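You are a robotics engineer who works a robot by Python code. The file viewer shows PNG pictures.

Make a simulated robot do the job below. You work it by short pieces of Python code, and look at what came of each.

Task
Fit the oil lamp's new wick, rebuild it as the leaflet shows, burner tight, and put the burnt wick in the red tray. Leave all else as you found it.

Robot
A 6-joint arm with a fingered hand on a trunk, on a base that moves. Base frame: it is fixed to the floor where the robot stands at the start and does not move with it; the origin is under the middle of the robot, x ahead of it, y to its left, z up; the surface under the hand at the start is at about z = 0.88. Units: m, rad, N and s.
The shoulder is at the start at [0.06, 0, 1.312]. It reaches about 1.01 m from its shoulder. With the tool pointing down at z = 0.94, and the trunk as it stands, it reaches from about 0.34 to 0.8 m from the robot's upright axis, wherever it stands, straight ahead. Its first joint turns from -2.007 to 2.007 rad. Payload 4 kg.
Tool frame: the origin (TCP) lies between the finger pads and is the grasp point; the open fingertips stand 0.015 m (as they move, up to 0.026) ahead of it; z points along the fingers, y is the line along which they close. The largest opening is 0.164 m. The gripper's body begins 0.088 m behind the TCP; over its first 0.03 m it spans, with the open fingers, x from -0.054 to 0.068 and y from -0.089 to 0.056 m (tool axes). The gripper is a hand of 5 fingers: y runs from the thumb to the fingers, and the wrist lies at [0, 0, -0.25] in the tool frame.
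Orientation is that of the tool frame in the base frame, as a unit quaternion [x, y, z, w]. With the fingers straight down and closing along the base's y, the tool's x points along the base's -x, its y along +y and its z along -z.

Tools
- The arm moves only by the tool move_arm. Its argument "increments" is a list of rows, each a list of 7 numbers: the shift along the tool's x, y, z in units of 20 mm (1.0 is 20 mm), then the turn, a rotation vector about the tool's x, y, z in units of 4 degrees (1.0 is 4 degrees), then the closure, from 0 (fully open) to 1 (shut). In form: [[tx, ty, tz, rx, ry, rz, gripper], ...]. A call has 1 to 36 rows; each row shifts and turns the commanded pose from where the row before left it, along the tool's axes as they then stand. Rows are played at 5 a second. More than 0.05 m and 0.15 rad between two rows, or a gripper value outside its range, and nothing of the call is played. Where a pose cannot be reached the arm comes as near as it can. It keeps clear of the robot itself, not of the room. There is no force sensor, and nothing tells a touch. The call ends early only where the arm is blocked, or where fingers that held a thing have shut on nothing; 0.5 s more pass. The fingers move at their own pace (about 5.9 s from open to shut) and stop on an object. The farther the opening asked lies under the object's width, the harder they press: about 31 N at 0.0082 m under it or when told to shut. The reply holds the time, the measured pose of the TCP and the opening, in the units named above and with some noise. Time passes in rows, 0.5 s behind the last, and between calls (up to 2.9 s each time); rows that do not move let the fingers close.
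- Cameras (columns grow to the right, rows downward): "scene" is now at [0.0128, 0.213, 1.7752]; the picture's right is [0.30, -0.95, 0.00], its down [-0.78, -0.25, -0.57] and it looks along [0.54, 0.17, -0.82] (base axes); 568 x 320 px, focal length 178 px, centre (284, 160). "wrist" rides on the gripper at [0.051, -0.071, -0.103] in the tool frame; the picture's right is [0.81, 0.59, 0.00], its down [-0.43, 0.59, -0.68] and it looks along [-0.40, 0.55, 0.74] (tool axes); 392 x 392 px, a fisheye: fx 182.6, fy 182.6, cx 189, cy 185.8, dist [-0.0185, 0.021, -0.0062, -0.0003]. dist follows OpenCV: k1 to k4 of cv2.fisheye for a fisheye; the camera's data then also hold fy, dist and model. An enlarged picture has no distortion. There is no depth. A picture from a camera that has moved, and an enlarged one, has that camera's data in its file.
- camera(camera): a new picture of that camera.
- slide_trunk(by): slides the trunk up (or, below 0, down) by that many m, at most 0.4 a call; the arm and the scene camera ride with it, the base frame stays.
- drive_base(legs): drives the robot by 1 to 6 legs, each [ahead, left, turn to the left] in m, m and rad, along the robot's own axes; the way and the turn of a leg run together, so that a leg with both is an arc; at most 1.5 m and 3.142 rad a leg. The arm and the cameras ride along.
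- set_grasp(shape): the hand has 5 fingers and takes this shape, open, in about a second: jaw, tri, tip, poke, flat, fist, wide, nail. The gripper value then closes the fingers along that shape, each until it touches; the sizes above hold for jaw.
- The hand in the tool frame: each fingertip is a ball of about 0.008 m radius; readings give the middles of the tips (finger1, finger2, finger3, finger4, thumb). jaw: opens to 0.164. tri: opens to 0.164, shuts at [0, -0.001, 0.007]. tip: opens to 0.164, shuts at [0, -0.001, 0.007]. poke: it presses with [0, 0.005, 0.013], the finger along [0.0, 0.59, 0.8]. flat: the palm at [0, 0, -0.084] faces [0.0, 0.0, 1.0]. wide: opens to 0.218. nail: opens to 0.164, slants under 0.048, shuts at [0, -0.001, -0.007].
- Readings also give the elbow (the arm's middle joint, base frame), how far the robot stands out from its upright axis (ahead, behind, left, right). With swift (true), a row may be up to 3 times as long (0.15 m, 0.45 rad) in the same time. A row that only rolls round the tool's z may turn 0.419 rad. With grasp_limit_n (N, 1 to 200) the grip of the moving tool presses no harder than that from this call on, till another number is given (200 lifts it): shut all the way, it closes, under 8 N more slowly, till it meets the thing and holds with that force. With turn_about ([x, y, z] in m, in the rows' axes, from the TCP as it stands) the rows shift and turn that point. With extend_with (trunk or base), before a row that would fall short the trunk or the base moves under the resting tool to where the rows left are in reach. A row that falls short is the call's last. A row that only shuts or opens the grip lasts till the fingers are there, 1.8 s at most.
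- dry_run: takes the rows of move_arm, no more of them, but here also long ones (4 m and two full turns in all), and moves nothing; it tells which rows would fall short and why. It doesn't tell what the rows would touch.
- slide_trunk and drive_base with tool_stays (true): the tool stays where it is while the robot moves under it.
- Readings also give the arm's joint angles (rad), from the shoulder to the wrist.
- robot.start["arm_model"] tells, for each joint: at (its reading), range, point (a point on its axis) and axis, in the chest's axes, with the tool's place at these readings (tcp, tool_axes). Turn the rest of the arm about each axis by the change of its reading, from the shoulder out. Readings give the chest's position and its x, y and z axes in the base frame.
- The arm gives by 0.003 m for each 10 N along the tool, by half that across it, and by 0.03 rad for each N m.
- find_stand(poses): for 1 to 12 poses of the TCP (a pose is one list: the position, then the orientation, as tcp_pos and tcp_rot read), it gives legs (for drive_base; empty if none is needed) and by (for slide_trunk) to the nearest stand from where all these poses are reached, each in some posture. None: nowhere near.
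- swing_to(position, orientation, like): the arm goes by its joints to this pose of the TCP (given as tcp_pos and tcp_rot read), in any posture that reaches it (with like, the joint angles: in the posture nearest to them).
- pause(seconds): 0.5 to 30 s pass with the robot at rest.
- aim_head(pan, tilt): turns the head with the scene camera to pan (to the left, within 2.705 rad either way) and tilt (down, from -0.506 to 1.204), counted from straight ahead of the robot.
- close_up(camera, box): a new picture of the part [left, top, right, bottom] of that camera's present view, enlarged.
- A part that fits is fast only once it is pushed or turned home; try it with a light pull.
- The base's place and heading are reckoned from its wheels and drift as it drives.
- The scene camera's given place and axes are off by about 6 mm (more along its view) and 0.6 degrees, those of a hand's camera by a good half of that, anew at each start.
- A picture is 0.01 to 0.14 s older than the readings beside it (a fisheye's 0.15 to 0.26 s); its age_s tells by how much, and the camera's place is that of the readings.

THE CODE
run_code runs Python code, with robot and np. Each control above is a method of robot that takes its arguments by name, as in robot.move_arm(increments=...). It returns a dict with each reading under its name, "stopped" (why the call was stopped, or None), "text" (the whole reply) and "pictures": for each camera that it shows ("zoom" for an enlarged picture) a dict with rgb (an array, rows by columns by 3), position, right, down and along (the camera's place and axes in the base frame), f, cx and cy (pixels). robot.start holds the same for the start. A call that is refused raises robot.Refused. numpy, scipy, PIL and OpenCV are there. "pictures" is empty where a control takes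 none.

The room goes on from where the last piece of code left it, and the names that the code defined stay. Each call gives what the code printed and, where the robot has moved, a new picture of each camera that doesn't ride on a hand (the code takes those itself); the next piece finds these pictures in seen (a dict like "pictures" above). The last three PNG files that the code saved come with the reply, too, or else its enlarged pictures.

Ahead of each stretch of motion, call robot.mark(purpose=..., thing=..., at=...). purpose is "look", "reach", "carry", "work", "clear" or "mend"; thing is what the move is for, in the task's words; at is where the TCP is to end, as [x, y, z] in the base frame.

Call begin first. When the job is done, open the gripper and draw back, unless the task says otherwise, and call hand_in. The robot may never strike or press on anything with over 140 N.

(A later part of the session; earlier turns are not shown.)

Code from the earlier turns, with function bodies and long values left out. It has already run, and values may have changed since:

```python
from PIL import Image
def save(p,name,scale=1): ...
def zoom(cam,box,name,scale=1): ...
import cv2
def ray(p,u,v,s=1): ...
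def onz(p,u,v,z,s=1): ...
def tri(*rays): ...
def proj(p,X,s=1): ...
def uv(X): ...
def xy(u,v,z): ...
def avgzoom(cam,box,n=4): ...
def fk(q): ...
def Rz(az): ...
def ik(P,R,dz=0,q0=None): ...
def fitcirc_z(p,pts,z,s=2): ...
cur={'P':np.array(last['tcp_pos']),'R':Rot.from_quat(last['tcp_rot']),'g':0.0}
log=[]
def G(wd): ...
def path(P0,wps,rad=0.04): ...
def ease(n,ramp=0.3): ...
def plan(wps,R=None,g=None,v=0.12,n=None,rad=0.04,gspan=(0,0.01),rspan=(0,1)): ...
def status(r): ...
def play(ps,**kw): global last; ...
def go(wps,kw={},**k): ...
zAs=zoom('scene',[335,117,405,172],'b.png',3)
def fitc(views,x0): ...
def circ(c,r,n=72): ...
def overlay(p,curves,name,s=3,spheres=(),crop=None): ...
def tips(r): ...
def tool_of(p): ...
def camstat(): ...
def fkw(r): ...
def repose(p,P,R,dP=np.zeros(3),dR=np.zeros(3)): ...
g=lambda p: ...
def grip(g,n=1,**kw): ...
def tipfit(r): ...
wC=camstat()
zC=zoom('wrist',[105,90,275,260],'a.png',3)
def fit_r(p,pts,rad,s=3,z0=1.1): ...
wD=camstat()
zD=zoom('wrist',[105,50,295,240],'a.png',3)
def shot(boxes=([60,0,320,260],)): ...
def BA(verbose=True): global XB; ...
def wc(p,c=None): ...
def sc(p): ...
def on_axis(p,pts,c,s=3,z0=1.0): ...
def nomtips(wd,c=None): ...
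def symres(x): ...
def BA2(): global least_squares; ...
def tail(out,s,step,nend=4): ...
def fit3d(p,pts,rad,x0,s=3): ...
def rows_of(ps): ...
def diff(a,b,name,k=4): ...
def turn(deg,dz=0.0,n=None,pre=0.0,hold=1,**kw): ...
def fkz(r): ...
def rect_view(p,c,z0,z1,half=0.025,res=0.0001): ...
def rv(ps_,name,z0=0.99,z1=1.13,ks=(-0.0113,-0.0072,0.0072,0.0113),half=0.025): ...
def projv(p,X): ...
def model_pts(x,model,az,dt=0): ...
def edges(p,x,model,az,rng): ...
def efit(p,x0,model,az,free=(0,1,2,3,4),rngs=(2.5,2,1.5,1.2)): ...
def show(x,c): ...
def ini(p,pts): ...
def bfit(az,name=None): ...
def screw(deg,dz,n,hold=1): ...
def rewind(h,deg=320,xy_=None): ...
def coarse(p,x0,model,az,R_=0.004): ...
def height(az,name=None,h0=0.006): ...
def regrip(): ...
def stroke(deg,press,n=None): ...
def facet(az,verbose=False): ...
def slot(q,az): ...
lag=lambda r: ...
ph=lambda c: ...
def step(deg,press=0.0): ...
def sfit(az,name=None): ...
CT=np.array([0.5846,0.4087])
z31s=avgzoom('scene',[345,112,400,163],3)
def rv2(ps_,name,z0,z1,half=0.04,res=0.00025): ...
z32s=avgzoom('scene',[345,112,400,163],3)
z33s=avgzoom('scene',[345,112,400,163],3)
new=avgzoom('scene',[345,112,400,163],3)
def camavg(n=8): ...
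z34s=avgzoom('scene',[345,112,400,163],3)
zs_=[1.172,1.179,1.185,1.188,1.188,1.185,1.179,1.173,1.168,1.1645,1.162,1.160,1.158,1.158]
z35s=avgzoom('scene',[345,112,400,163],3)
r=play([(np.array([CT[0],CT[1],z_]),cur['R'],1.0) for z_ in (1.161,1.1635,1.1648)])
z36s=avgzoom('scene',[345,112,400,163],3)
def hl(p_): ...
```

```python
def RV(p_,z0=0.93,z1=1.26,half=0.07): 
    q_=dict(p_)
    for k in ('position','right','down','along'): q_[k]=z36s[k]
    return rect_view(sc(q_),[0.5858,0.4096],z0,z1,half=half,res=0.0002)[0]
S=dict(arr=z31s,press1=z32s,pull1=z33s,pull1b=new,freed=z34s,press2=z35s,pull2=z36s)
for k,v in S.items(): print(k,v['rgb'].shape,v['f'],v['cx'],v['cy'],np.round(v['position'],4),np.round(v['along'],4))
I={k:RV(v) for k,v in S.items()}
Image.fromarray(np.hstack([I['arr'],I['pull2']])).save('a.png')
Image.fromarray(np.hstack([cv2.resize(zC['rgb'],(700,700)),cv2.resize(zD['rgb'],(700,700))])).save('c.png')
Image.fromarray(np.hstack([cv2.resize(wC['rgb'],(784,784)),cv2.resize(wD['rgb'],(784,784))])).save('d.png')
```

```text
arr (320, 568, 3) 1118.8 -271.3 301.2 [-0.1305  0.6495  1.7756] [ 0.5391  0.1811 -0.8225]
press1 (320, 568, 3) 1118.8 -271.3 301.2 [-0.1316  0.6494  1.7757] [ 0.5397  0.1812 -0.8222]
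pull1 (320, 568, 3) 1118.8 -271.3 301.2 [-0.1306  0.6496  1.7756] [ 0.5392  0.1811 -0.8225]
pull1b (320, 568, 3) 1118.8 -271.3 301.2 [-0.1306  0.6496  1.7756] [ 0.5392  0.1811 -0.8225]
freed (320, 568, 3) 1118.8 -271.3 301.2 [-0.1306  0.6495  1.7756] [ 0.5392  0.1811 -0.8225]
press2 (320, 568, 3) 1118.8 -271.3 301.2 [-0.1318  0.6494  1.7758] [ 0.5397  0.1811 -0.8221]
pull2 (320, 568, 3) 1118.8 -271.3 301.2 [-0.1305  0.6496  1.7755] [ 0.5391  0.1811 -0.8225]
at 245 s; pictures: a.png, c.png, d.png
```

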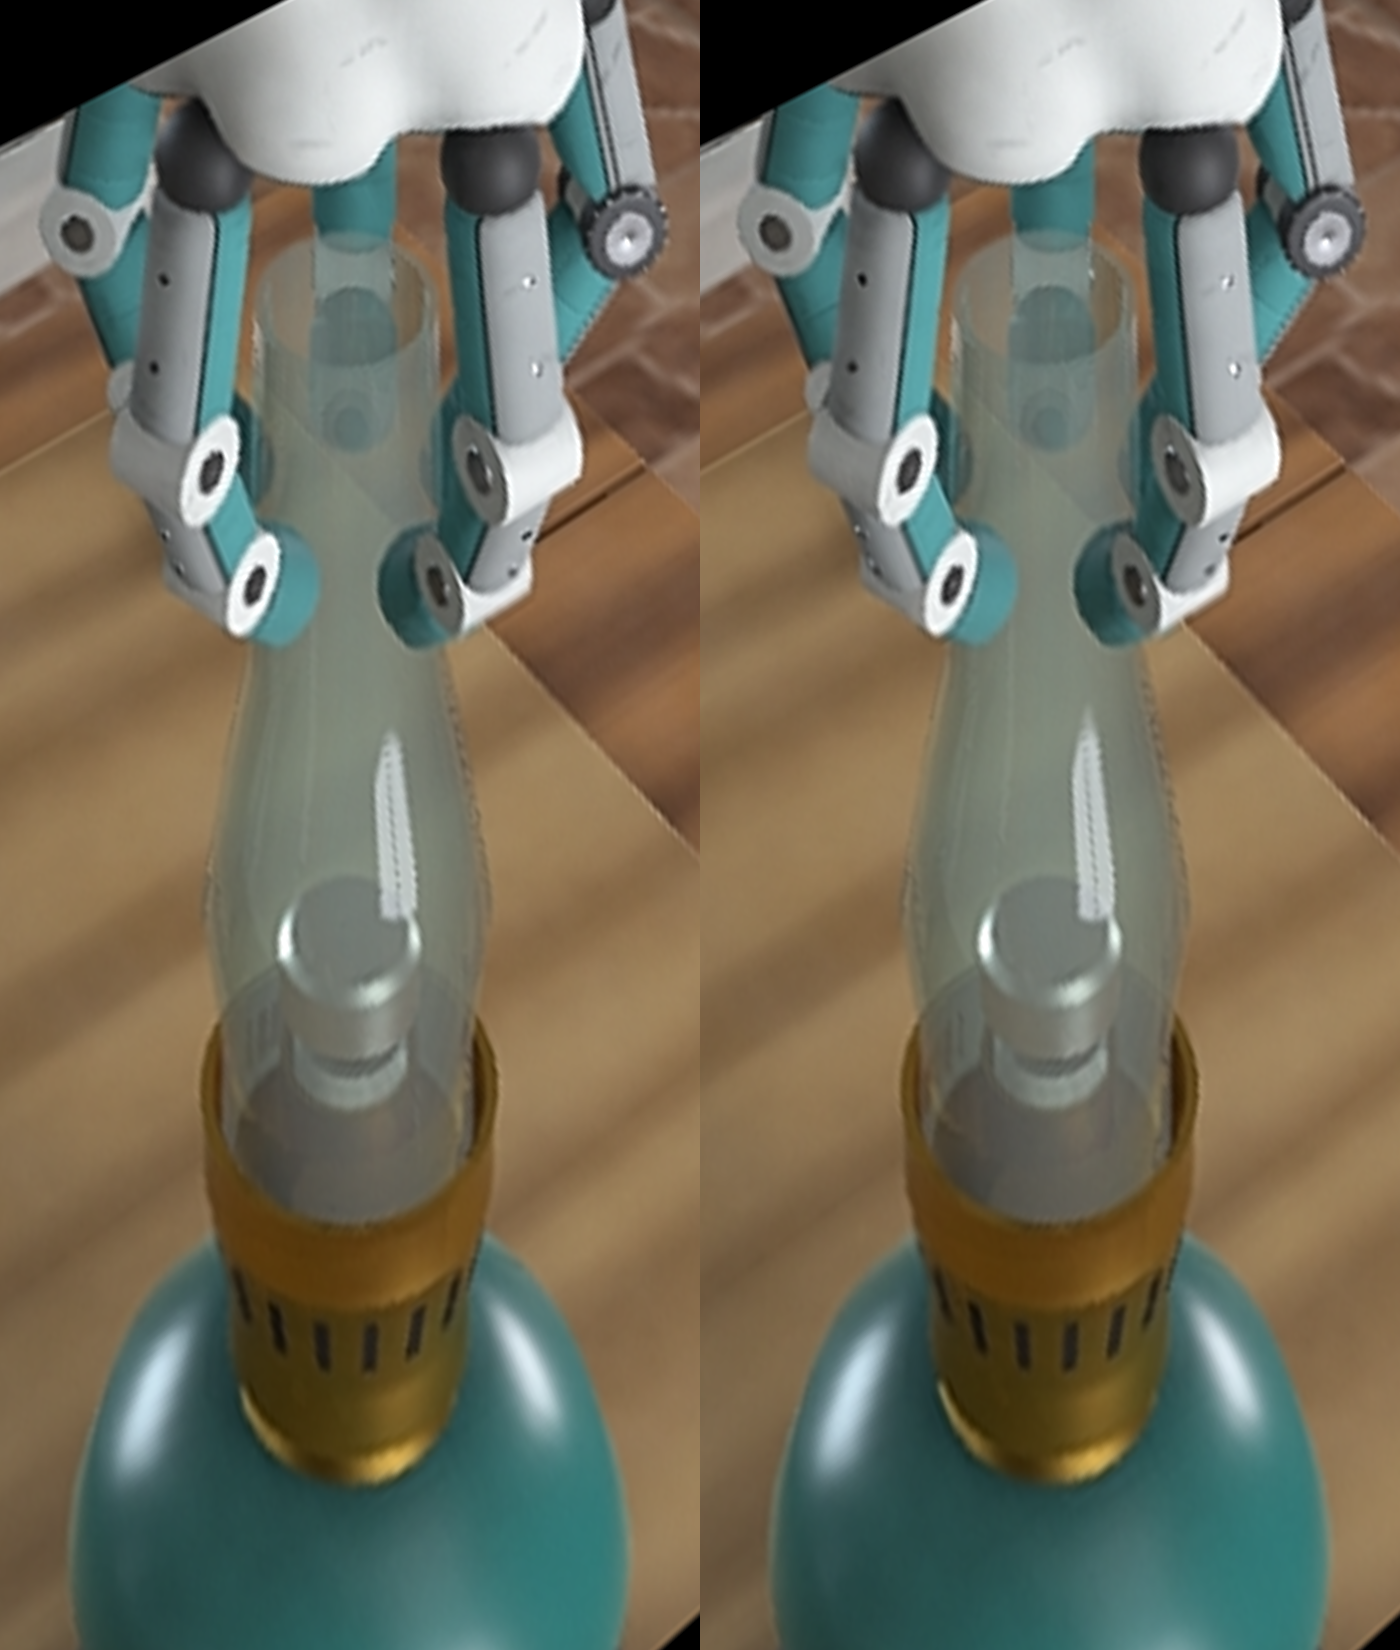

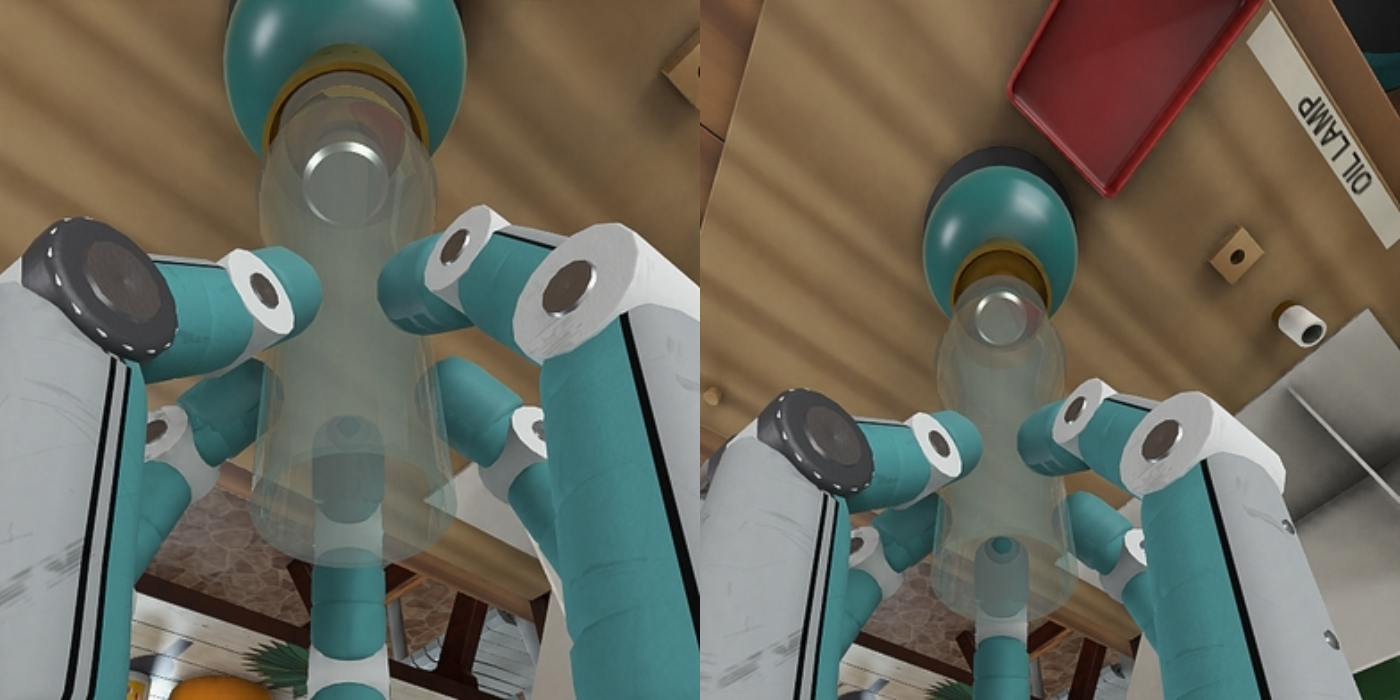

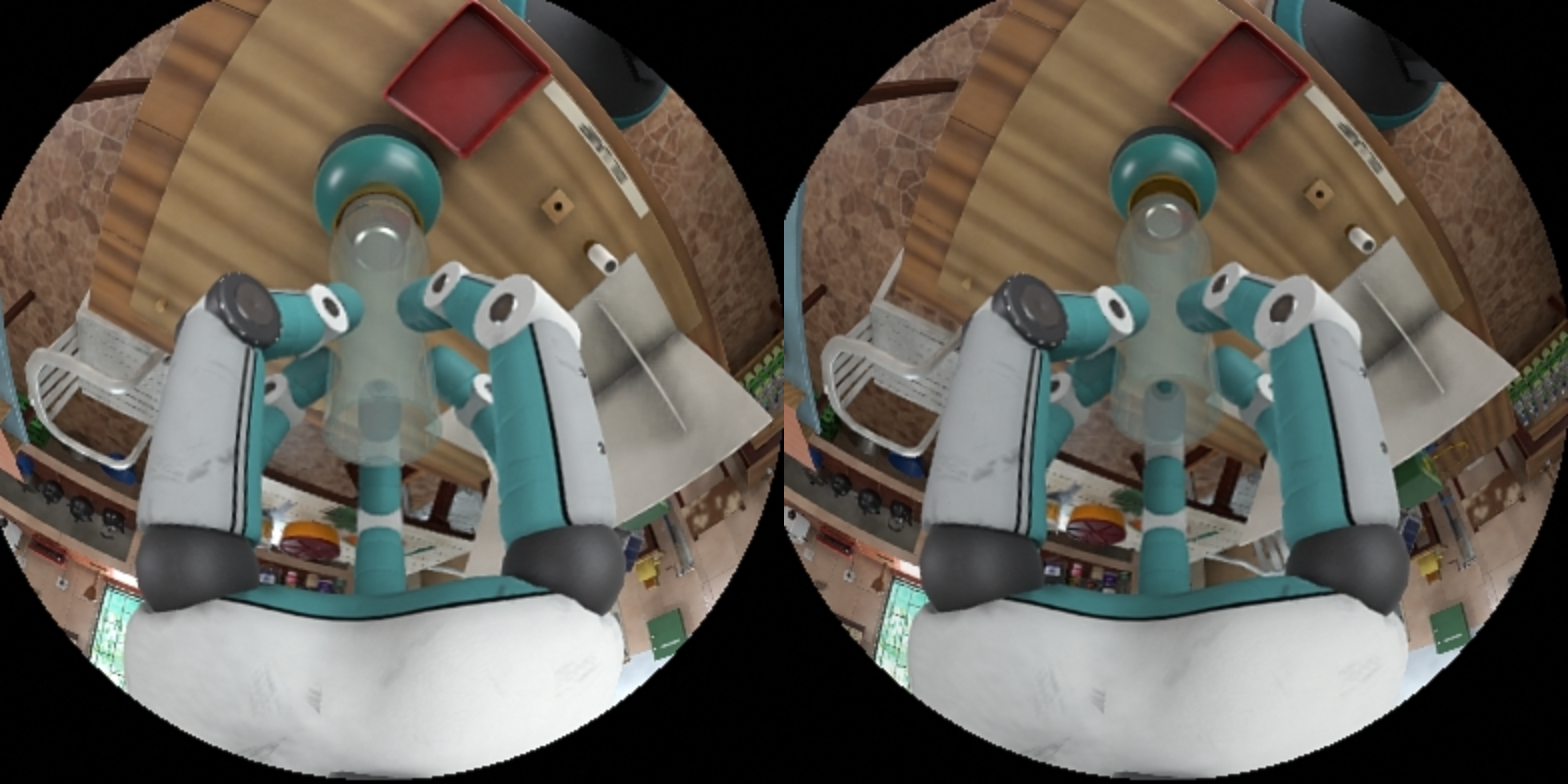

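```python
for k in ['zAs','zCs','zDs','zEs','zFs','zHs','zKs','zLs','zOs','zQs','zRs','zSs','zTs','zUs','zZs','z3es','z5s','z6s','z8s','z10s','z11s','z12s','z15s','z16s','z17s','z18s','z21s','z22s','z23s','z24s','z25s','z26s','z30s','z31s','z32s','z33s','z34s','z35s','z36s']:
    v=globals()[k]; print(k,np.round(v['position'],4),np.round(v['along'],4))
print()
for i,(c,r) in enumerate(log):
    print(i,r['time'],np.round(c['P'],4),round(c['g'],3),'dz',round((r['tcp_pos'][2]-c['P'][2])*1000,1),'fk',round((fkz(r)[2]-c['P'][2])*1000,1),'w',r['grip_width'],r['shape'],r['stopped'])
```

```text
56] [ 0.5392  0.1811 -0.8225]
zKs [-0.1314  0.6504  1.7755] [ 0.5396  0.1807 -0.8223]
zLs [-0.1313  0.6504  1.7755] [ 0.5395  0.1807 -0.8224]
zOs [-0.1306  0.6496  1.7756] [ 0.5392  0.1811 -0.8225]
zQs [-0.1297  0.6498  1.7755] [ 0.5387  0.181  -0.8228]
zRs [-0.1301  0.6499  1.7755] [ 0.5389  0.181  -0.8227]
zSs [-0.1293  0.65    1.7754] [ 0.5386  0.1809 -0.8229]
zTs [-0.1297  0.6502  1.7755] [ 0.5388  0.1808 -0.8228]
zUs [-0.1284  0.6497  1.7754] [ 0.5382  0.181  -0.8232]
zZs [-0.1287  0.6489  1.7756] [ 0.5383  0.1814 -0.823 ]
z3es [-0.128   0.6498  1.7755] [ 0.5379  0.1811 -0.8233]
z5s [-0.1305  0.6496  1.7756] [ 0.5391  0.1811 -0.8225]
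z6s [-0.1304  0.6484  1.7757] [ 0.5391  0.1816 -0.8224]
z8s [-0.1306  0.6495  1.7756] [ 0.5392  0.1811 -0.8225]
z10s [-0.1306  0.6495  1.7756] [ 0.5392  0.1811 -0.8225]
z11s [-0.1312  0.6491  1.7756] [ 0.5395  0.1813 -0.8223]
z12s [-0.1316  0.6508  1.7755] [ 0.5396  0.1805 -0.8223]
z15s [-0.1306  0.6496  1.7756] [ 0.5392  0.1811 -0.8225]
z16s [-0.1306  0.6496  1.7756] [ 0.5392  0.1811 -0.8225]
z17s [-0.132   0.6499  1.7757] [ 0.5398  0.181  -0.8221]
z18s [-0.1306  0.6484  1.7757] [ 0.5392  0.1816 -0.8224]
z21s [-0.1305  0.6495  1.7756] [ 0.5391  0.1812 -0.8225]
z22s [-0.1304  0.6495  1.7756] [ 0.5391  0.1811 -0.8225]
z23s [-0.1314  0.6504  1.7755] [ 0.5395  0.1807 -0.8223]
z24s [-0.1306  0.6495  1.7756] [ 0.5392  0.1811 -0.8225]
z25s [-0.1304  0.6495  1.7756] [ 0.5391  0.1811 -0.8225]
z26s [-0.1313  0.6498  1.7757] [ 0.5395  0.181  -0.8223]
z30s [-0.1306  0.6495  1.7756] [ 0.5392  0.1811 -0.8225]
z31s [-0.1305  0.6495  1.7756] [ 0.5391  0.1811 -0.8225]
z32s [-0.1316  0.6494  1.7757] [ 0.5397  0.1812 -0.8222]
z33s [-0.1306  0.6496  1.7756] [ 0.5392  0.1811 -0.8225]
z34s [-0.1306  0.6495  1.7756] [ 0.5392  0.1811 -0.8225]
z35s [-0.1318  0.6494  1.7758] [ 0.5397  0.1811 -0.8221]
z36s [-0.1305  0.6496  1.7755] [ 0.5391  0.1811 -0.8225]

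0 13.0 [0.579 0.411 1.245] 0.543 dz 1.3 fk 1.6 w 0.0735 jaw None
1 14.8 [0.587  0.4115 1.168 ] 0.659 dz -0.9 fk -0.3 w 0.0555 jaw None
2 16.6 [0.587  0.4115 1.168 ] 1.0 dz -1.3 fk -0.4 w 0.0332 jaw None
3 18.9 [0.585  0.4075 1.234 ] 1.0 dz 0.9 fk 1.1 w 0.0321 jaw None
4 21.8 [0.5737 0.5806 1.05  ] 1.0 dz -0.3 fk 1.3 w 0.0324 jaw None
5 22.8 [0.5737 0.5806 1.0365] 1.0 dz 2.9 fk 2.0 w 0.0324 jaw None
6 24.2 [0.5737 0.5806 1.0365] 0.646 dz -1.1 fk 0.1 w 0.0587 jaw None
7 28.1 [0.586  0.4095 1.1   ] 0.695 dz 0.3 fk 0.5 w 0.0498 jaw None
8 29.7 [0.5861 0.4088 1.07  ] 0.756 dz -1.6 fk -0.1 w 0.0412 jaw None
9 31.4 [0.5861 0.4088 1.07  ] 1.0 dz -1.7 fk -0.1 w 0.0219 jaw None
10 36.1 [0.4304 0.5252 0.962 ] 1.0 dz 0.2 fk 0.7 w 0.0229 jaw None
11 37.2 [0.4292 0.5243 0.94  ] 1.0 dz 0.1 fk -0.1 w 0.0228 jaw None
12 38.7 [0.4286 0.5235 0.9245] 1.0 dz 0.6 fk 1.6 w 0.0228 jaw None
13 40.0 [0.4286 0.5235 0.9245] 0.732 dz 0.4 fk 0.5 w 0.0427 jaw None
14 46.3 [0.5862 0.4085 1.085 ] 0.5 dz -0.3 fk -0.9 w 0.0803 jaw None
15 47.9 [0.5858 0.408  1.0425] 0.567 dz 0.1 fk -1.0 w 0.0702 jaw None
16 49.9 [0.5858 0.408  1.0425] 1.0 dz -1.4 fk -0.5 w 0.054 jaw None
17 52.3 [0.5858 0.408  1.0425] 1.0 dz -1.1 fk -0.2 w 0.0538 jaw None
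18 56.0 [0.5858 0.408  1.0433] 1.0 dz -1.5 fk -0.5 w 0.0535 jaw None
19 59.6 [0.5858 0.408  1.0443] 1.0 dz -0.9 fk -0.5 w 0.0535 jaw None
20 60.2 [0.5858 0.408  1.0473] 1.0 dz -3.5 fk -3.1 w 0.0535 jaw None
21 65.9 [0.5858 0.408  1.0443] 0.561 dz 1.3 fk 1.2 w 0.0733 jaw None
22 67.6 [0.5858 0.408  1.0443] 1.0 dz -0.5 fk 0.5 w 0.0533 jaw None
23 70.2 [0.5858 0.408  1.0457] 1.0 dz -1.6 fk 1.1 w 0.0533 jaw None
24 72.9 [0.5858 0.408  1.0462] 1.0 dz 0.2 fk 0.0 w 0.0537 jaw None
25 76.3 [0.5858 0.408  1.0484] 1.0 dz -2.1 fk -1.4 w 0.0537 jaw None
26 79.2 [0.5858 0.408  1.0491] 1.0 dz -1.7 fk -0.2 w 0.0536 jaw None
27 79.9 [0.5858 0.408  1.0513] 1.0 dz -3.5 fk -3.9 w 0.0536 jaw None
28 86.2 [0.585  0.408  1.0435] 0.561 dz -1.4 fk 0.8 w 0.0728 jaw None
29 88.4 [0.5858 0.408  1.0455] 1.0 dz -0.7 fk 0.2 w 0.0537 jaw None
30 91.7 [0.5858 0.408  1.0475] 1.0 dz -2.9 fk -0.7 w 0.0537 jaw None
31 95.0 [0.5858 0.408  1.0487] 1.0 dz -2.6 fk -0.2 w 0.0534 jaw None
32 99.0 [0.5858 0.408  1.0512] 1.0 dz -5.0 fk -2.4 w 0.053 jaw None
33 104.7 [0.5854 0.4092 1.0465] 0.561 dz 0.5 fk 1.7 w 0.0742 jaw None
34 106.4 [0.5854 0.4092 1.0465] 1.0 dz 0.0 fk 0.8 w 0.0525 jaw None
35 111.3 [0.5854 0.4092 1.0491] 1.0 dz 1.0 fk 1.8 w 0.0525 jaw None
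36 113.7 [0.5854 0.4092 1.122 ] 1.0 dz 0.8 fk 1.5 w 0.0525 jaw None
37 117.7 [0.5592 0.2531 0.9395] 1.0 dz 1.3 fk 0.4 w 0.0525 jaw None
38 119.1 [0.5592 0.2531 0.9395] 0.549 dz 1.7 fk 1.0 w 0.0756 jaw None
39 122.7 [0.5857 0.4098 1.085 ] 0.756 dz 0.1 fk 0.3 w 0.0408 jaw None
40 124.2 [0.5857 0.4098 1.049 ] 0.799 dz -1.1 fk 0.3 w 0.0333 jaw None
41 125.9 [0.5857 0.4098 1.049 ] 1.0 dz -0.7 fk 0.4 w 0.0169 jaw None
42 128.0 [0.585  0.4094 1.096 ] 1.0 dz -0.4 fk 0.9 w 0.0162 jaw None
43 131.7 [0.4463 0.3564 0.9415] 1.0 dz 0.0 fk 0.6 w 0.0162 jaw None
44 133.0 [0.4463 0.3564 0.9415] 0.756 dz 0.1 fk 0.6 w 0.039 jaw None
45 135.8 [0.404  0.6003 0.975 ] 0.756 dz 0.7 fk 1.6 w 0.0394 jaw None
46 137.2 [0.4026 0.5992 0.935 ] 0.811 dz 0.6 fk 1.1 w 0.0311 jaw None
47 138.5 [0.4026 0.5992 0.935 ] 1.0 dz 0.8 fk 2.1 w 0.0175 jaw None
48 141.9 [0.585 0.409 1.104] 1.0 dz 1.2 fk 1.6 w 0.0175 jaw None
49 143.4 [0.585  0.4092 1.088 ] 1.0 dz 1.7 fk 0.3 w 0.0175 jaw None
50 145.9 [0.5851 0.4099 1.041 ] 1.0 dz 3.9 fk 5.7 w 0.0178 jaw None
51 147.4 [0.5851 0.4099 1.0445] 0.744 dz -0.8 fk 0.5 w 0.0419 jaw None
52 150.8 [0.5594 0.2537 0.975 ] 0.512 dz 0.0 fk -1.3 w 0.0798 jaw None
53 152.5 [0.5592 0.2544 0.9392] 0.573 dz 1.2 fk 0.2 w 0.0689 jaw None
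54 154.1 [0.5592 0.2544 0.9392] 1.0 dz 1.0 fk -0.5 w 0.0518 jaw None
55 157.7 [0.5857 0.4078 1.118 ] 1.0 dz 1.8 fk 1.5 w 0.0518 jaw None
56 160.0 [0.586  0.4087 1.062 ] 1.0 dz 0.7 fk 2.8 w 0.0519 jaw None
57 161.6 [0.5858 0.4078 1.043 ] 1.0 dz 2.1 fk 4.9 w 0.0524 jaw None
58 166.0 [0.5841 0.4115 1.0422] 1.0 dz 2.5 fk 3.5 w 0.0521 jaw None
59 171.1 [0.5865 0.4087 1.0413] 1.0 dz 3.4 fk 4.7 w 0.052 jaw None
60 176.3 [0.5852 0.4097 1.046 ] 0.561 dz 2.4 fk 3.6 w 0.073 jaw None
61 178.2 [0.5846 0.4087 1.0437] 1.0 dz 1.5 fk 3.5 w 0.0515 jaw None
62 183.5 [0.5846 0.4087 1.0412] 1.0 dz 1.9 fk 3.9 w 0.0522 jaw None
63 189.0 [0.5846 0.4087 1.0423] 0.561 dz 1.4 fk 2.5 w 0.0731 jaw None
64 190.9 [0.5852 0.4092 1.0422] 1.0 dz 0.7 fk 2.5 w 0.0538 jaw None
65 196.2 [0.5852 0.4092 1.0397] 1.0 dz 1.5 fk 2.4 w 0.0538 jaw None
66 201.4 [0.5852 0.4092 1.0406] 0.561 dz 2.0 fk 3.0 w 0.0735 jaw None
67 202.9 [0.5852 0.4092 1.0406] 1.0 dz 0.3 fk 2.3 w 0.0529 jaw None
68 205.4 [0.5852 0.4092 1.0371] 1.0 dz 3.9 fk 5.0 w 0.0529 jaw None
69 206.5 [0.5852 0.4092 1.0371] 1.0 dz 3.9 fk 4.5 w 0.0528 jaw None
70 208.2 [0.5852 0.4092 1.0306] 1.0 dz 9.3 fk 10.3 w 0.0528 jaw None
71 210.1 [0.5852 0.4092 1.0395] 0.561 dz 2.2 fk 2.0 w 0.0722 jaw None
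72 213.5 [0.4288 0.5248 0.958 ] 0.72 dz 0.8 fk 2.3 w 0.0472 jaw None
73 215.2 [0.4288 0.5248 0.9235] 0.762 dz 1.9 fk 2.3 w 0.0394 jaw None
74 216.8 [0.4288 0.5248 0.9235] 1.0 dz 1.9 fk 2.2 w 0.0234 jaw None
75 221.4 [0.5845 0.4085 1.098 ] 1.0 dz 1.7 fk 1.7 w 0.0225 jaw None
76 223.1 [0.5848 0.4084 1.075 ] 1.0 dz 0.4 fk 2.5 w 0.0231 jaw None
77 224.2 [0.5848 0.4086 1.065 ] 1.0 dz 4.3 fk 4.1 w 0.0232 jaw None
78 225.7 [0.5848 0.4086 1.0685] 0.72 dz 2.9 fk 2.2 w 0.0455 jaw None
79 228.4 [0.574  0.5815 1.095 ] 0.646 dz 2.3 fk 3.0 w 0.0571 jaw None
80 230.2 [0.5737 0.581  1.028 ] 0.707 dz 2.3 fk 3.5 w 0.0473 jaw None
81 231.7 [0.5737 0.581  1.028 ] 1.0 dz 2.1 fk 3.5 w 0.0326 jaw None
82 235.1 [0.5845 0.408  1.218 ] 1.0 dz 2.0 fk 3.6 w 0.0326 jaw None
83 237.7 [0.5846 0.4087 1.164 ] 1.0 dz 2.8 fk 3.5 w 0.0323 jaw None
84 239.0 [0.5846 0.4087 1.1585] 1.0 dz 6.2 fk 7.4 w 0.0323 jaw None
85 240.1 [0.5846 0.4087 1.1652] 1.0 dz -0.1 fk 2.0 w 0.0326 jaw None
86 240.8 [0.5846 0.4087 1.1675] 1.0 dz 2.4 fk 3.9 w 0.0326 jaw None
87 243.7 [0.5846 0.4087 1.158 ] 1.0 dz 6.2 fk 6.1 w 0.0324 jaw None
88 244.5 [0.5846 0.4087 1.1648] 1.0 dz 2.4 fk 1.8 w 0.0324 jaw None
at 245 s; pictures: none, as the robot has not moved
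```

```python
for k in ['zAs','zCs','zDs','zEs','zFs','zHs']:
    v=globals()[k]; print(k,np.round(v['position'],4),np.round(v['along'],4))
def reg(a,b,box):
    x0,y0,x1,y1=box
    A=cv2.GaussianBlur(a[y0:y1,x0:x1].astype(np.float32).mean(2),(0,0),1.5);B=cv2.GaussianBlur(b[y0-25:y1+25,x0-15:x1+15].astype(np.float32).mean(2),(0,0),1.5)
    m=cv2.matchTemplate(B,A,cv2.TM_CCOEFF_NORMED);j,i=np.unravel_index(m.argmax(),m.shape)
    f=lambda l,c,r_:0.5*(l-r_)/(l-2*c+r_)
    dx=f(*m[j,i-1:i+2]) if 0<i<m.shape[1]-1 else 0; dy=f(*m[j-1:j+2,i]) if 0<j<m.shape[0]-1 else 0
    return np.round([(i+dx-15)*0.2,-(j+dy-25)*0.2],2)
BX=dict(burner=(220,1270,480,1500),palm=(230,90,520,200),rim=(262,300,305,375),rimR=(400,290,436,365),hl=(375,870,415,925),pinL=(225,540,285,630),table=(590,440,680,540))
def rep(k,v):
    im=RV(v); print(k.ljust(7),np.round(v['position'],4),' '.join(f"{n_}{reg(I['arr'],im,b_)}" for n_,b_ in BX.items()),'hl',round(hl(v),1))
for k,v in S.items(): rep(k,v)
robot.mark(purpose='work',thing='chimney (light pull to check the fit)',at=[CT[0],CT[1],1.1658])
r=play([(np.array([CT[0],CT[1],1.1658]),cur['R'],1.0)])
z37s=avgzoom('scene',[345,112,400,163],3); rep('pull3',z37s)
```

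```text
zAs [-0.1309  0.6495  1.7756] [ 0.5393  0.1812 -0.8224]
zCs [-0.1306  0.6496  1.7756] [ 0.5392  0.1811 -0.8225]
zDs [-0.1305  0.6496  1.7756] [ 0.5392  0.1811 -0.8225]
zEs [-0.1304  0.6508  1.7755] [ 0.5391  0.1806 -0.8227]
zFs [-0.1312  0.6505  1.7756] [ 0.5395  0.1806 -0.8224]
zHs [-0.1306  0.6495  1.7756] [ 0.5392  0.1811 -0.8225]
arr     [-0.1305  0.6495  1.7756] burner[ 0. -0.] palm[0. 0.] rim[0.09 0.01] rimR[-0.   -0.01] hl[-0.05 -0.04] pinL[0. 0.] table[ 0.01 -0.01] hl 817.9
press1  [-0.1316  0.6494  1.7757] burner[-0.3   0.06] palm[-0.4  -2.06] rim[-0.39 -1.02] rimR[-0.55 -1.04] hl[-0.54 -1.06] pinL[-0.56 -1.8 ] table[-0.18 -0.21] hl 826.0
pull1   [-0.1306  0.6496  1.7756] burner[0.04 0.12] palm[-0.2  -0.38] rim[-0.21 -0.55] rimR[-0.25 -0.26] hl[-0.19 -0.78] pinL[-0.27 -0.37] table[0.02 0.02] hl 821.2
pull1b  [-0.1306  0.6496  1.7756] burner[0.04 0.12] palm[-0.2  -0.38] rim[-0.21 -0.58] rimR[-0.25 -0.26] hl[-0.2  -0.78] pinL[-0.27 -0.37] table[0.02 0.02] hl 821.8
freed   [-0.1306  0.6495  1.7756] burner[-0.04  0.  ] palm[-0.63  3.74] rim[-0.62  3.33] rimR[-0.76  3.79] hl[-0.68  2.93] pinL[-0.73  3.65] table[-0.01 -0.02] hl 804.0
press2  [-0.1318  0.6494  1.7758] burner[-0.33 -0.02] palm[-0.07 -2.53] rim[-0.07 -1.29] rimR[-0.2  -1.36] hl[-0.24 -1.68] pinL[-0.15 -2.24] table[-0.21 -0.22] hl 828.1
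pull2   [-0.1305  0.6496  1.7755] burner[0.04 0.15] palm[-0.22  0.12] rim[-0.32  0.3 ] rimR[-0.44  0.57] hl[-0.4  -0.07] pinL[-0.56  0.08] table[0.01 0.04] hl 819.8
t 245.2 stopped None tcp [0.586  0.4105 1.1683] err mm [1.4 1.8 2.5] rot err deg [-0.23  0.    0.16] w 0.0324 q [0.059, 0.784, 0.0, 1.168, -0.002, 1.187, -1.597] trunk [-0.84, 0.15]
pull3   [-0.1306  0.6495  1.7756] burner[-0.01  0.04] palm[0.46 1.79] rim[0.47 1.8 ] rimR[0.35 2.2 ] hl[0.19 0.99] pinL[0.34 1.97] table[ 0.02 -0.01] hl 812.0
at 245 s; pictures: scene, 461_zoom.png, 462_zoom.png, 463_zoom.png
```

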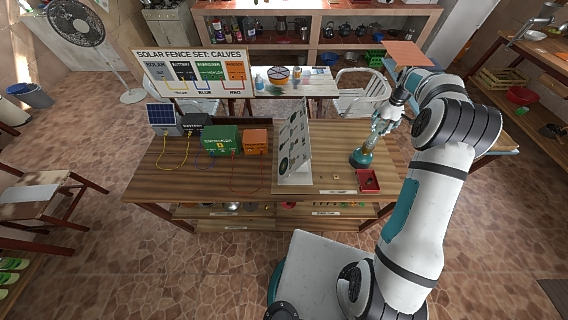

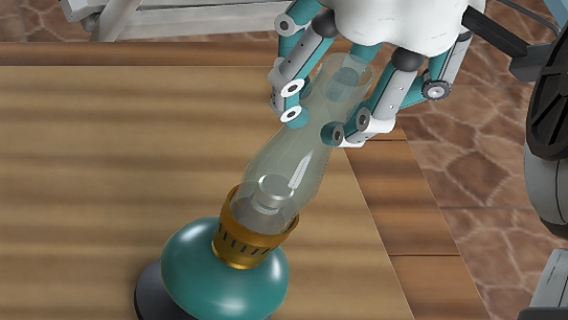

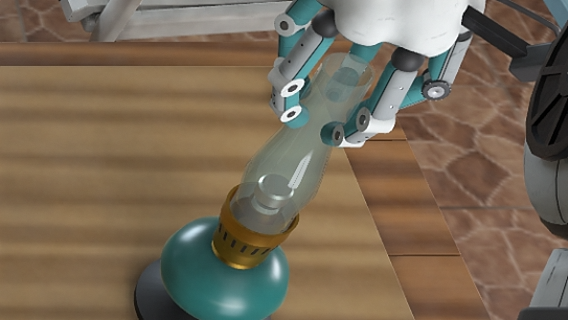

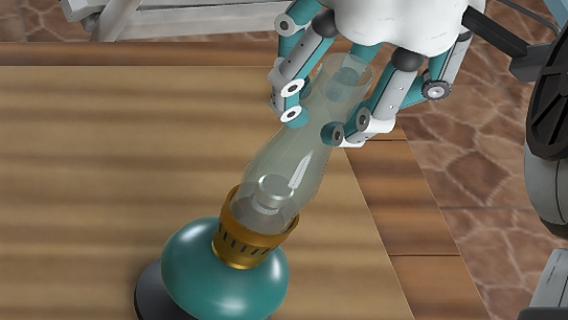

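```python
p=camstat()
print('now cam',np.round(p['position'],4), 'cmd',cur['P'])
for k,cz in (('z30',1.218),('z31',1.164),('z32',1.1585)):
    v=globals()[k]; print(k,np.round(v['position'],4),'minus cmd z',round(v['position'][2]-cz,4))
print('now minus cmd z',round(p['position'][2]-cur['P'][2],4))
BX['font']=(100,1340,200,1480); BX['spr']=(275,935,360,1020)
for k,v in list(S.items())+[('pull3',z37s)]:
    im=RV(v); print(k.ljust(7),' '.join(f"{n_}{reg(I['arr'],im,BX[n_])}" for n_ in ('table','font','burner','spr','palm')))
```

```text
cam-tcp [0.5846 0.4098 1.1693] err mm [-0.   1.1  3.5] rot [-0.09  0.01  0.24]
now cam [0.5323 0.3404 1.2719] cmd [0.5846 0.4087 1.1658]
z30 [0.532  0.341  1.3236] minus cmd z 0.1056
z31 [0.5335 0.3419 1.2701] minus cmd z 0.1061
z32 [0.5329 0.3415 1.2681] minus cmd z 0.1096
now minus cmd z 0.1061
arr     table[ 0.01 -0.01] font[ 0. -0.] burner[ 0. -0.] spr[ 0.01 -0.  ] palm[0. 0.]
press1  table[-0.18 -0.21] font[-0.23  0.05] burner[-0.3   0.06] spr[-0.31  0.07] palm[-0.4  -2.06]
pull1   table[0.02 0.02] font[0.01 0.  ] burner[0.04 0.12] spr[0.05 0.22] palm[-0.2  -0.38]
pull1b  table[0.02 0.02] font[ 0.01 -0.  ] burner[0.04 0.12] spr[0.04 0.22] palm[-0.2  -0.38]
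freed   table[-0.01 -0.02] font[-0.02  0.03] burner[-0.04  0.  ] spr[-0.    0.05] palm[-0.63  3.74]
press2  table[-0.21 -0.22] font[-0.24  0.06] burner[-0.33 -0.02] spr[-0.34 -0.01] palm[-0.07 -2.53]
pull2   table[0.01 0.04] font[-0.    0.06] burner[0.04 0.15] spr[0.06 0.29] palm[-0.22  0.12]
pull3   table[ 0.02 -0.01] font[-0.01  0.03] burner[-0.01  0.04] spr[0.01 0.07] palm[0.46 1.79]
at 245 s; pictures: none, as the robot has not moved
```

```python
robot.mark(purpose='mend',thing='chimney (lift clear and press home again)',at=[CT[0],CT[1],1.158])
zs_=[1.171,1.179,1.186,1.189,1.186,1.179,1.173,1.168,1.165,1.163,1.161,1.1593,1.158]
r=play([(np.array([CT[0],CT[1],z_]),cur['R'],1.0) for z_ in zs_])
z38s=avgzoom('scene',[345,112,400,163],3); camstat()
robot.mark(purpose='work',thing='chimney (light pull to check the fit)',at=[CT[0],CT[1],1.1643])
r=play([(np.array([CT[0],CT[1],z_]),cur['R'],1.0) for z_ in (1.1605,1.1625,1.1637,1.1643)])
z39s=avgzoom('scene',[345,112,400,163],3); camstat()
for k,v in [('press3',z38s),('pull4',z39s)]:
    im=RV(v); print(k.ljust(7),np.round(v['position'],4),' '.join(f"{n_}{reg(I['arr'],im,BX[n_])}" for n_ in ('table','font','burner','spr','palm','rim','hl')),round(hl(v),1))
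rv2([zAs,z38s,z39s],'b.png',0.99,1.24,res=0.0002)
```

```text
t 247.9 stopped None tcp [0.5847 0.4105 1.166 ] err mm [0.1 1.8 8. ] rot err deg [-0.23 -0.23  0.28] w 0.0324 q [0.059, 0.789, 0.0, 1.169, -0.003, 1.178, -1.597] trunk [-0.84, 0.15]
cam-tcp [0.5851 0.4113 1.1663] err mm [0.5 2.6 8.3] rot [-0.1  -0.3   0.32]
t 249.2 stopped None tcp [0.5867 0.4117 1.1658] err mm [2.1 3.  1.5] rot err deg [-0.23  0.    0.16] w 0.0324 q [0.059, 0.787, 0.0, 1.168, -0.002, 1.183, -1.595] trunk [-0.84, 0.15]
cam-tcp [0.5849 0.411  1.1664] err mm [0.3 2.3 2.1] rot [-0.09 -0.01  0.18]
press3  [-0.1317  0.6493  1.7758] table[-0.22 -0.22] font[-0.26  0.07] burner[-0.36 -0.03] spr[-0.35 -0.03] palm[ 0.07 -2.42] rim[ 0.15 -1.28] hl[ 0.02 -1.98] 828.9
pull4   [-0.1305  0.6495  1.7756] table[0.03 0.02] font[ 0.03 -0.08] burner[0.05 0.02] spr[0.06 0.16] palm[-0.49 -0.57] rim[-0.37 -0.43] hl[-0.44 -0.8 ] 823.3
at 249 s; pictures: scene, b.png
```

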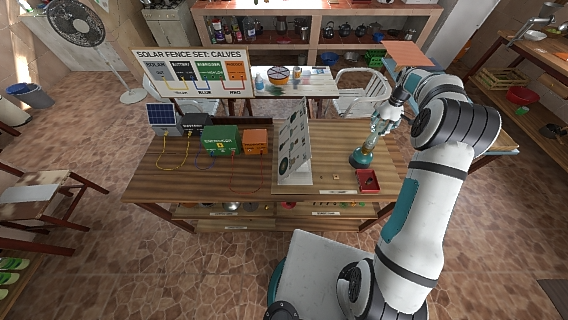

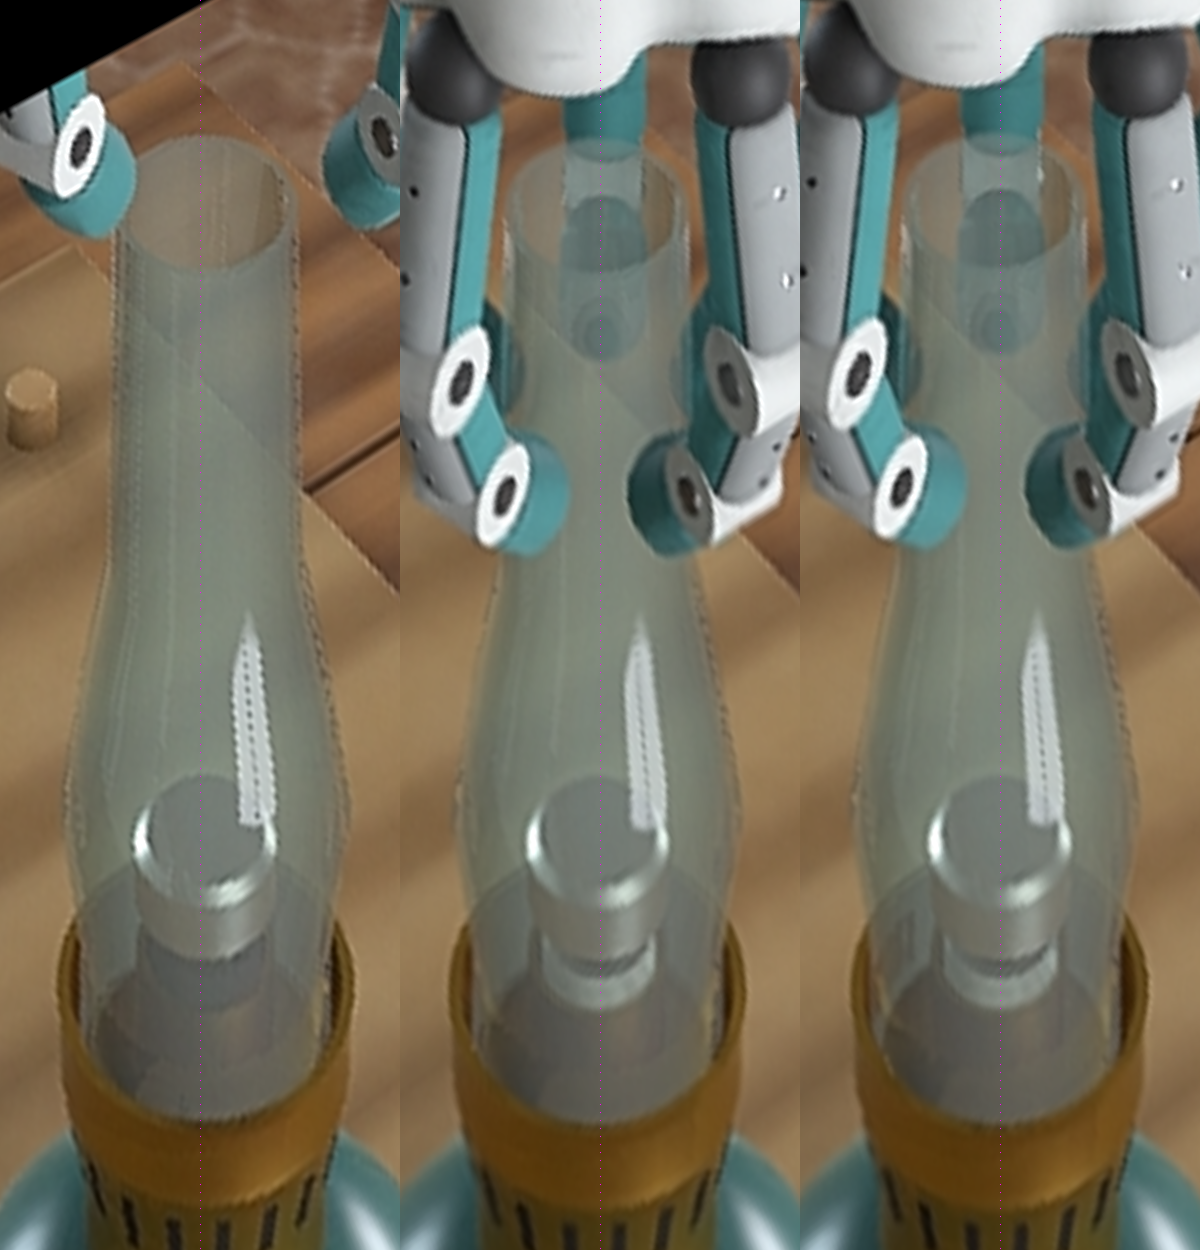

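```python
END=[0.42,0.42,1.27]
robot.mark(purpose='clear',thing='chimney',at=END)
Pn=np.array([CT[0],CT[1],1.1628])
r=play([(Pn,cur['R'],1.0),(Pn,cur['R'],G(0.062))])
z40s=avgzoom('scene',[345,112,400,163],3)
im=RV(z40s); print(' '.join(f"{n_}{reg(I['arr'],im,BX[n_])}" for n_ in ('table','font','burner','spr','hl')),round(hl(z40s),1))
ps=plan([[CT[0],CT[1],1.258],END],g=G(0.10),v=0.12,rad=0.025)
d=robot.dry_run(increments=rows_of(ps)); print(d['text'])
print(np.round([p_[0] for p_ in ps],3))
rv2([zAs,z40s],'b.png',0.99,1.24,res=0.0002,half=0.05)
```

```text
t 250.7 stopped None tcp [0.5864 0.4099 1.1649] err mm [1.8 1.2 2.1] rot err deg [-0.23  0.    0.16] w 0.0628 q [0.059, 0.787, 0.0, 1.169, -0.002, 1.182, -1.597] trunk [-0.84, 0.15]
table[ 0.68 -5.  ] font[-0.03  0.05] burner[-0.06  0.06] spr[-0.01  0.04] hl[ 0.21 -1.76] 826.9
every row is in reach
fingertips at the last pose, as now bent (base frame): [[0.384, 0.411, 1.265], [0.398, 0.453, 1.266], [0.444, 0.452, 1.266], [0.457, 0.409, 1.266], [0.42, 0.383, 1.266]]
[[0.585 0.409 1.17 ]
 [0.585 0.409 1.189]
 [0.585 0.409 1.216]
 [0.583 0.409 1.245]
 [0.56  0.41  1.26 ]
 [0.531 0.412 1.262]
 [0.502 0.414 1.264]
 [0.473 0.416 1.266]
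 [0.446 0.418 1.268]
 [0.427 0.42  1.27 ]
 [0.42  0.42  1.27 ]]
at 251 s; pictures: scene, b.png
```

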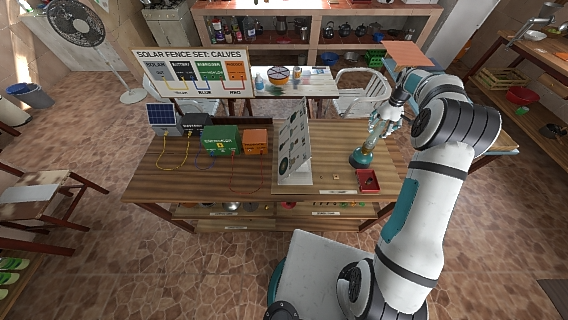

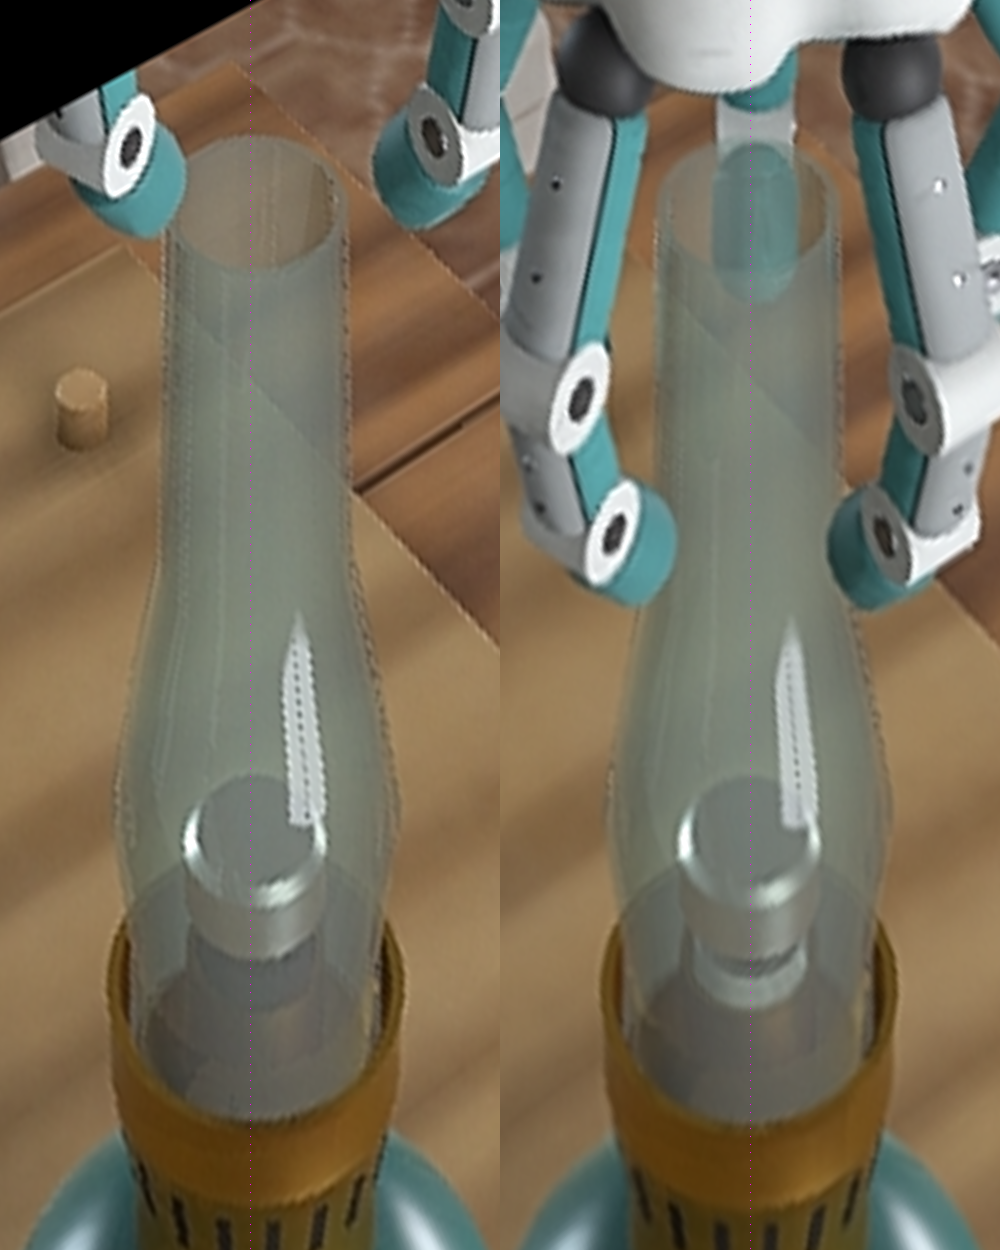

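```python
robot.mark(purpose='clear',thing='chimney',at=END)
r=play(plan([[CT[0],CT[1],1.258],END],g=0.0,v=0.09,rad=0.025))
z41s=avgzoom('scene',[345,112,400,163],3); print('hl',round(hl(z41s),1))
rv2([zAs,z41s],'b.png',0.93,1.24,res=0.0003,half=0.07)
zf=avgzoom('scene',[290,115,410,200],3); save(zf,'f.png',2)
save(robot.camera(camera='wrist')['pictures']['wrist'],'w.png',2)
```

```text
t 253.8 stopped None tcp [0.4208 0.422  1.2719] err mm [0.8 2.  1.9] rot err deg [-0.23 -0.11  0.16] w 0.1637 q [0.052, 0.222, 0.0, 1.759, -0.002, 1.157, -1.588] trunk [-0.84, 0.15]
hl 825.9
at 254 s; pictures: scene, b.png, f.png, w.png
```

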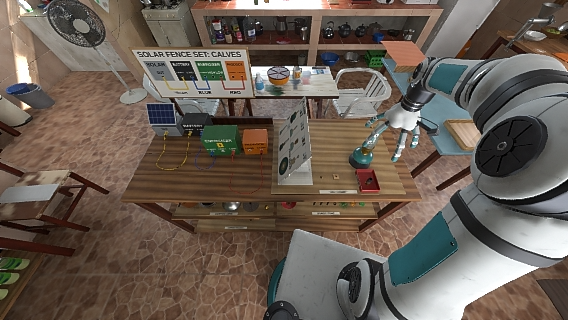

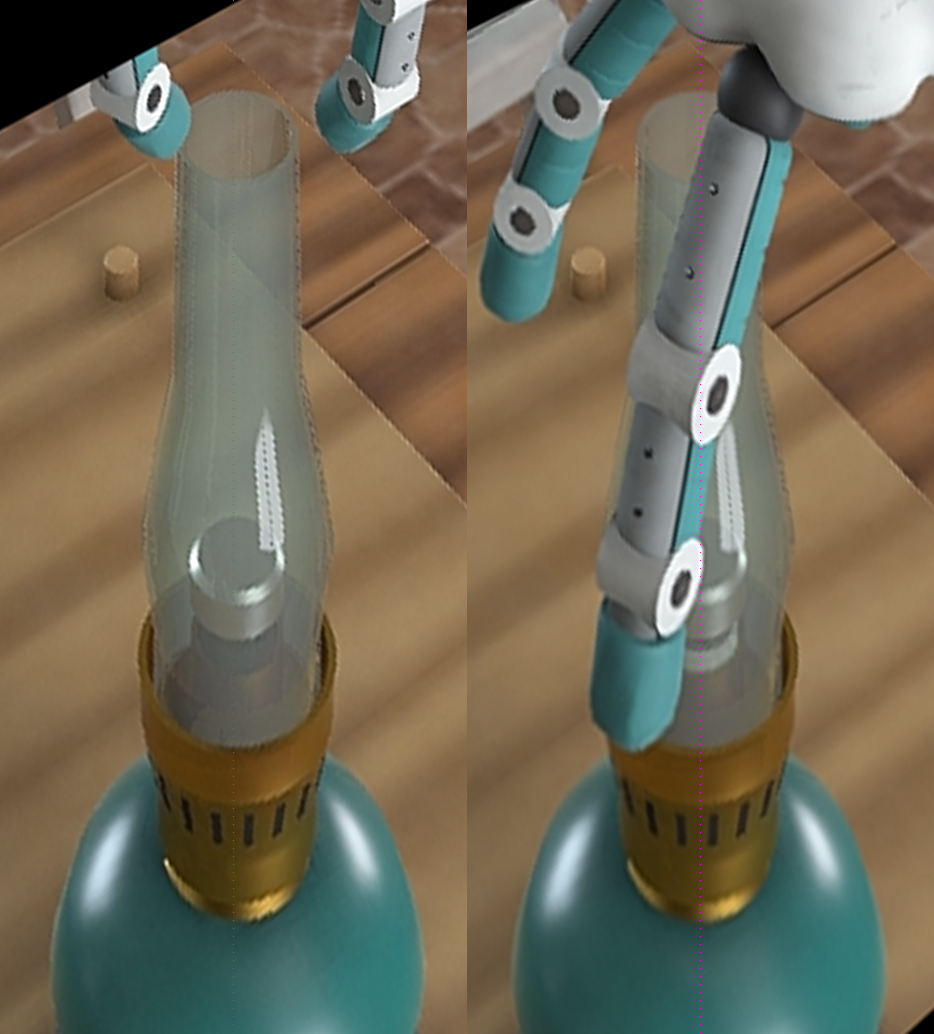

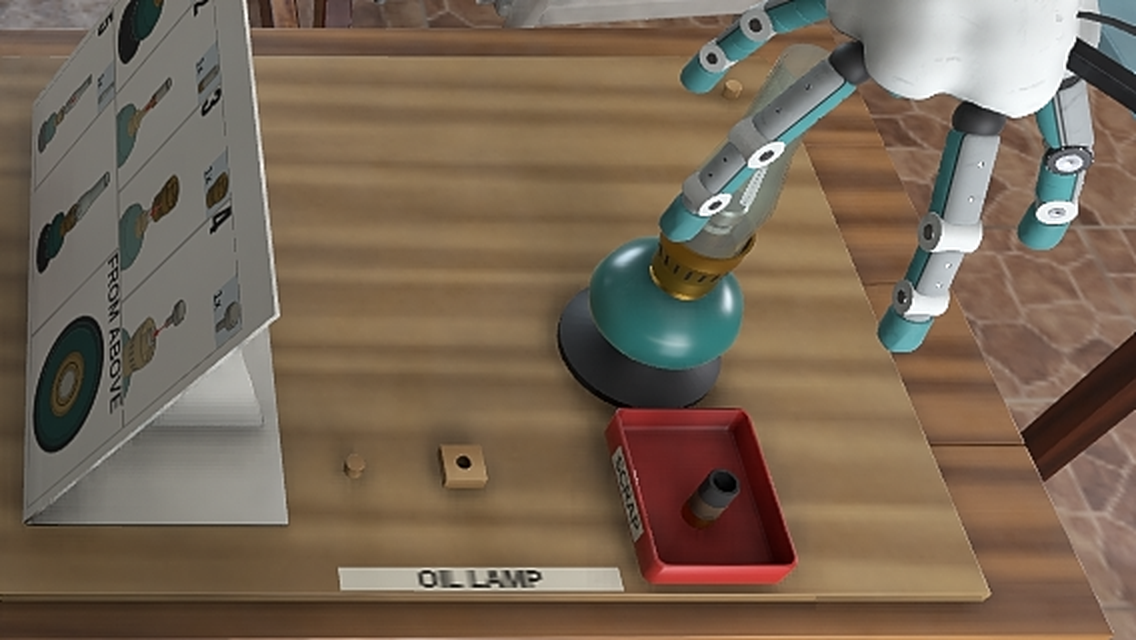

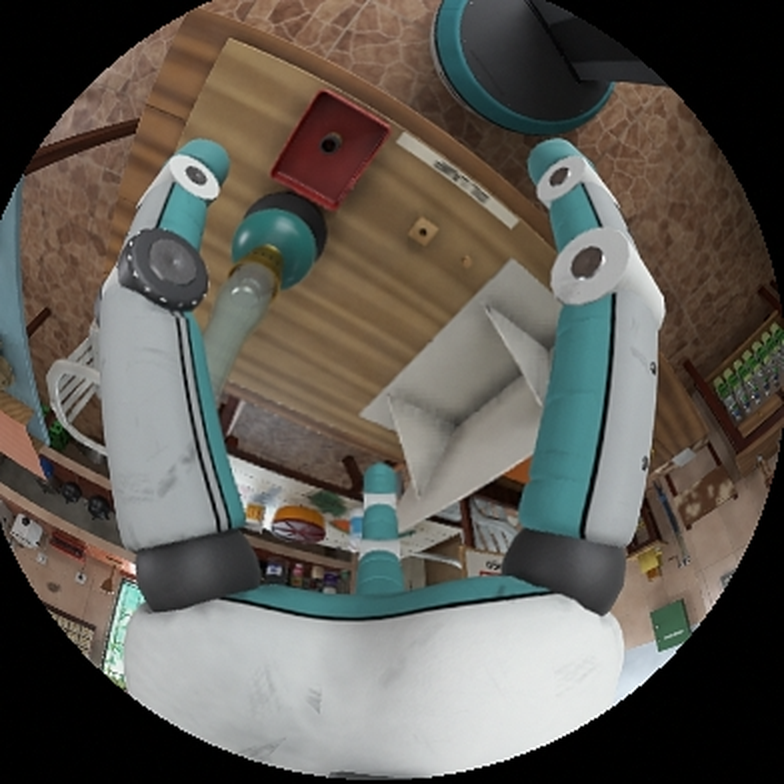

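Request:
hand_in()

```text
Handed in.
```

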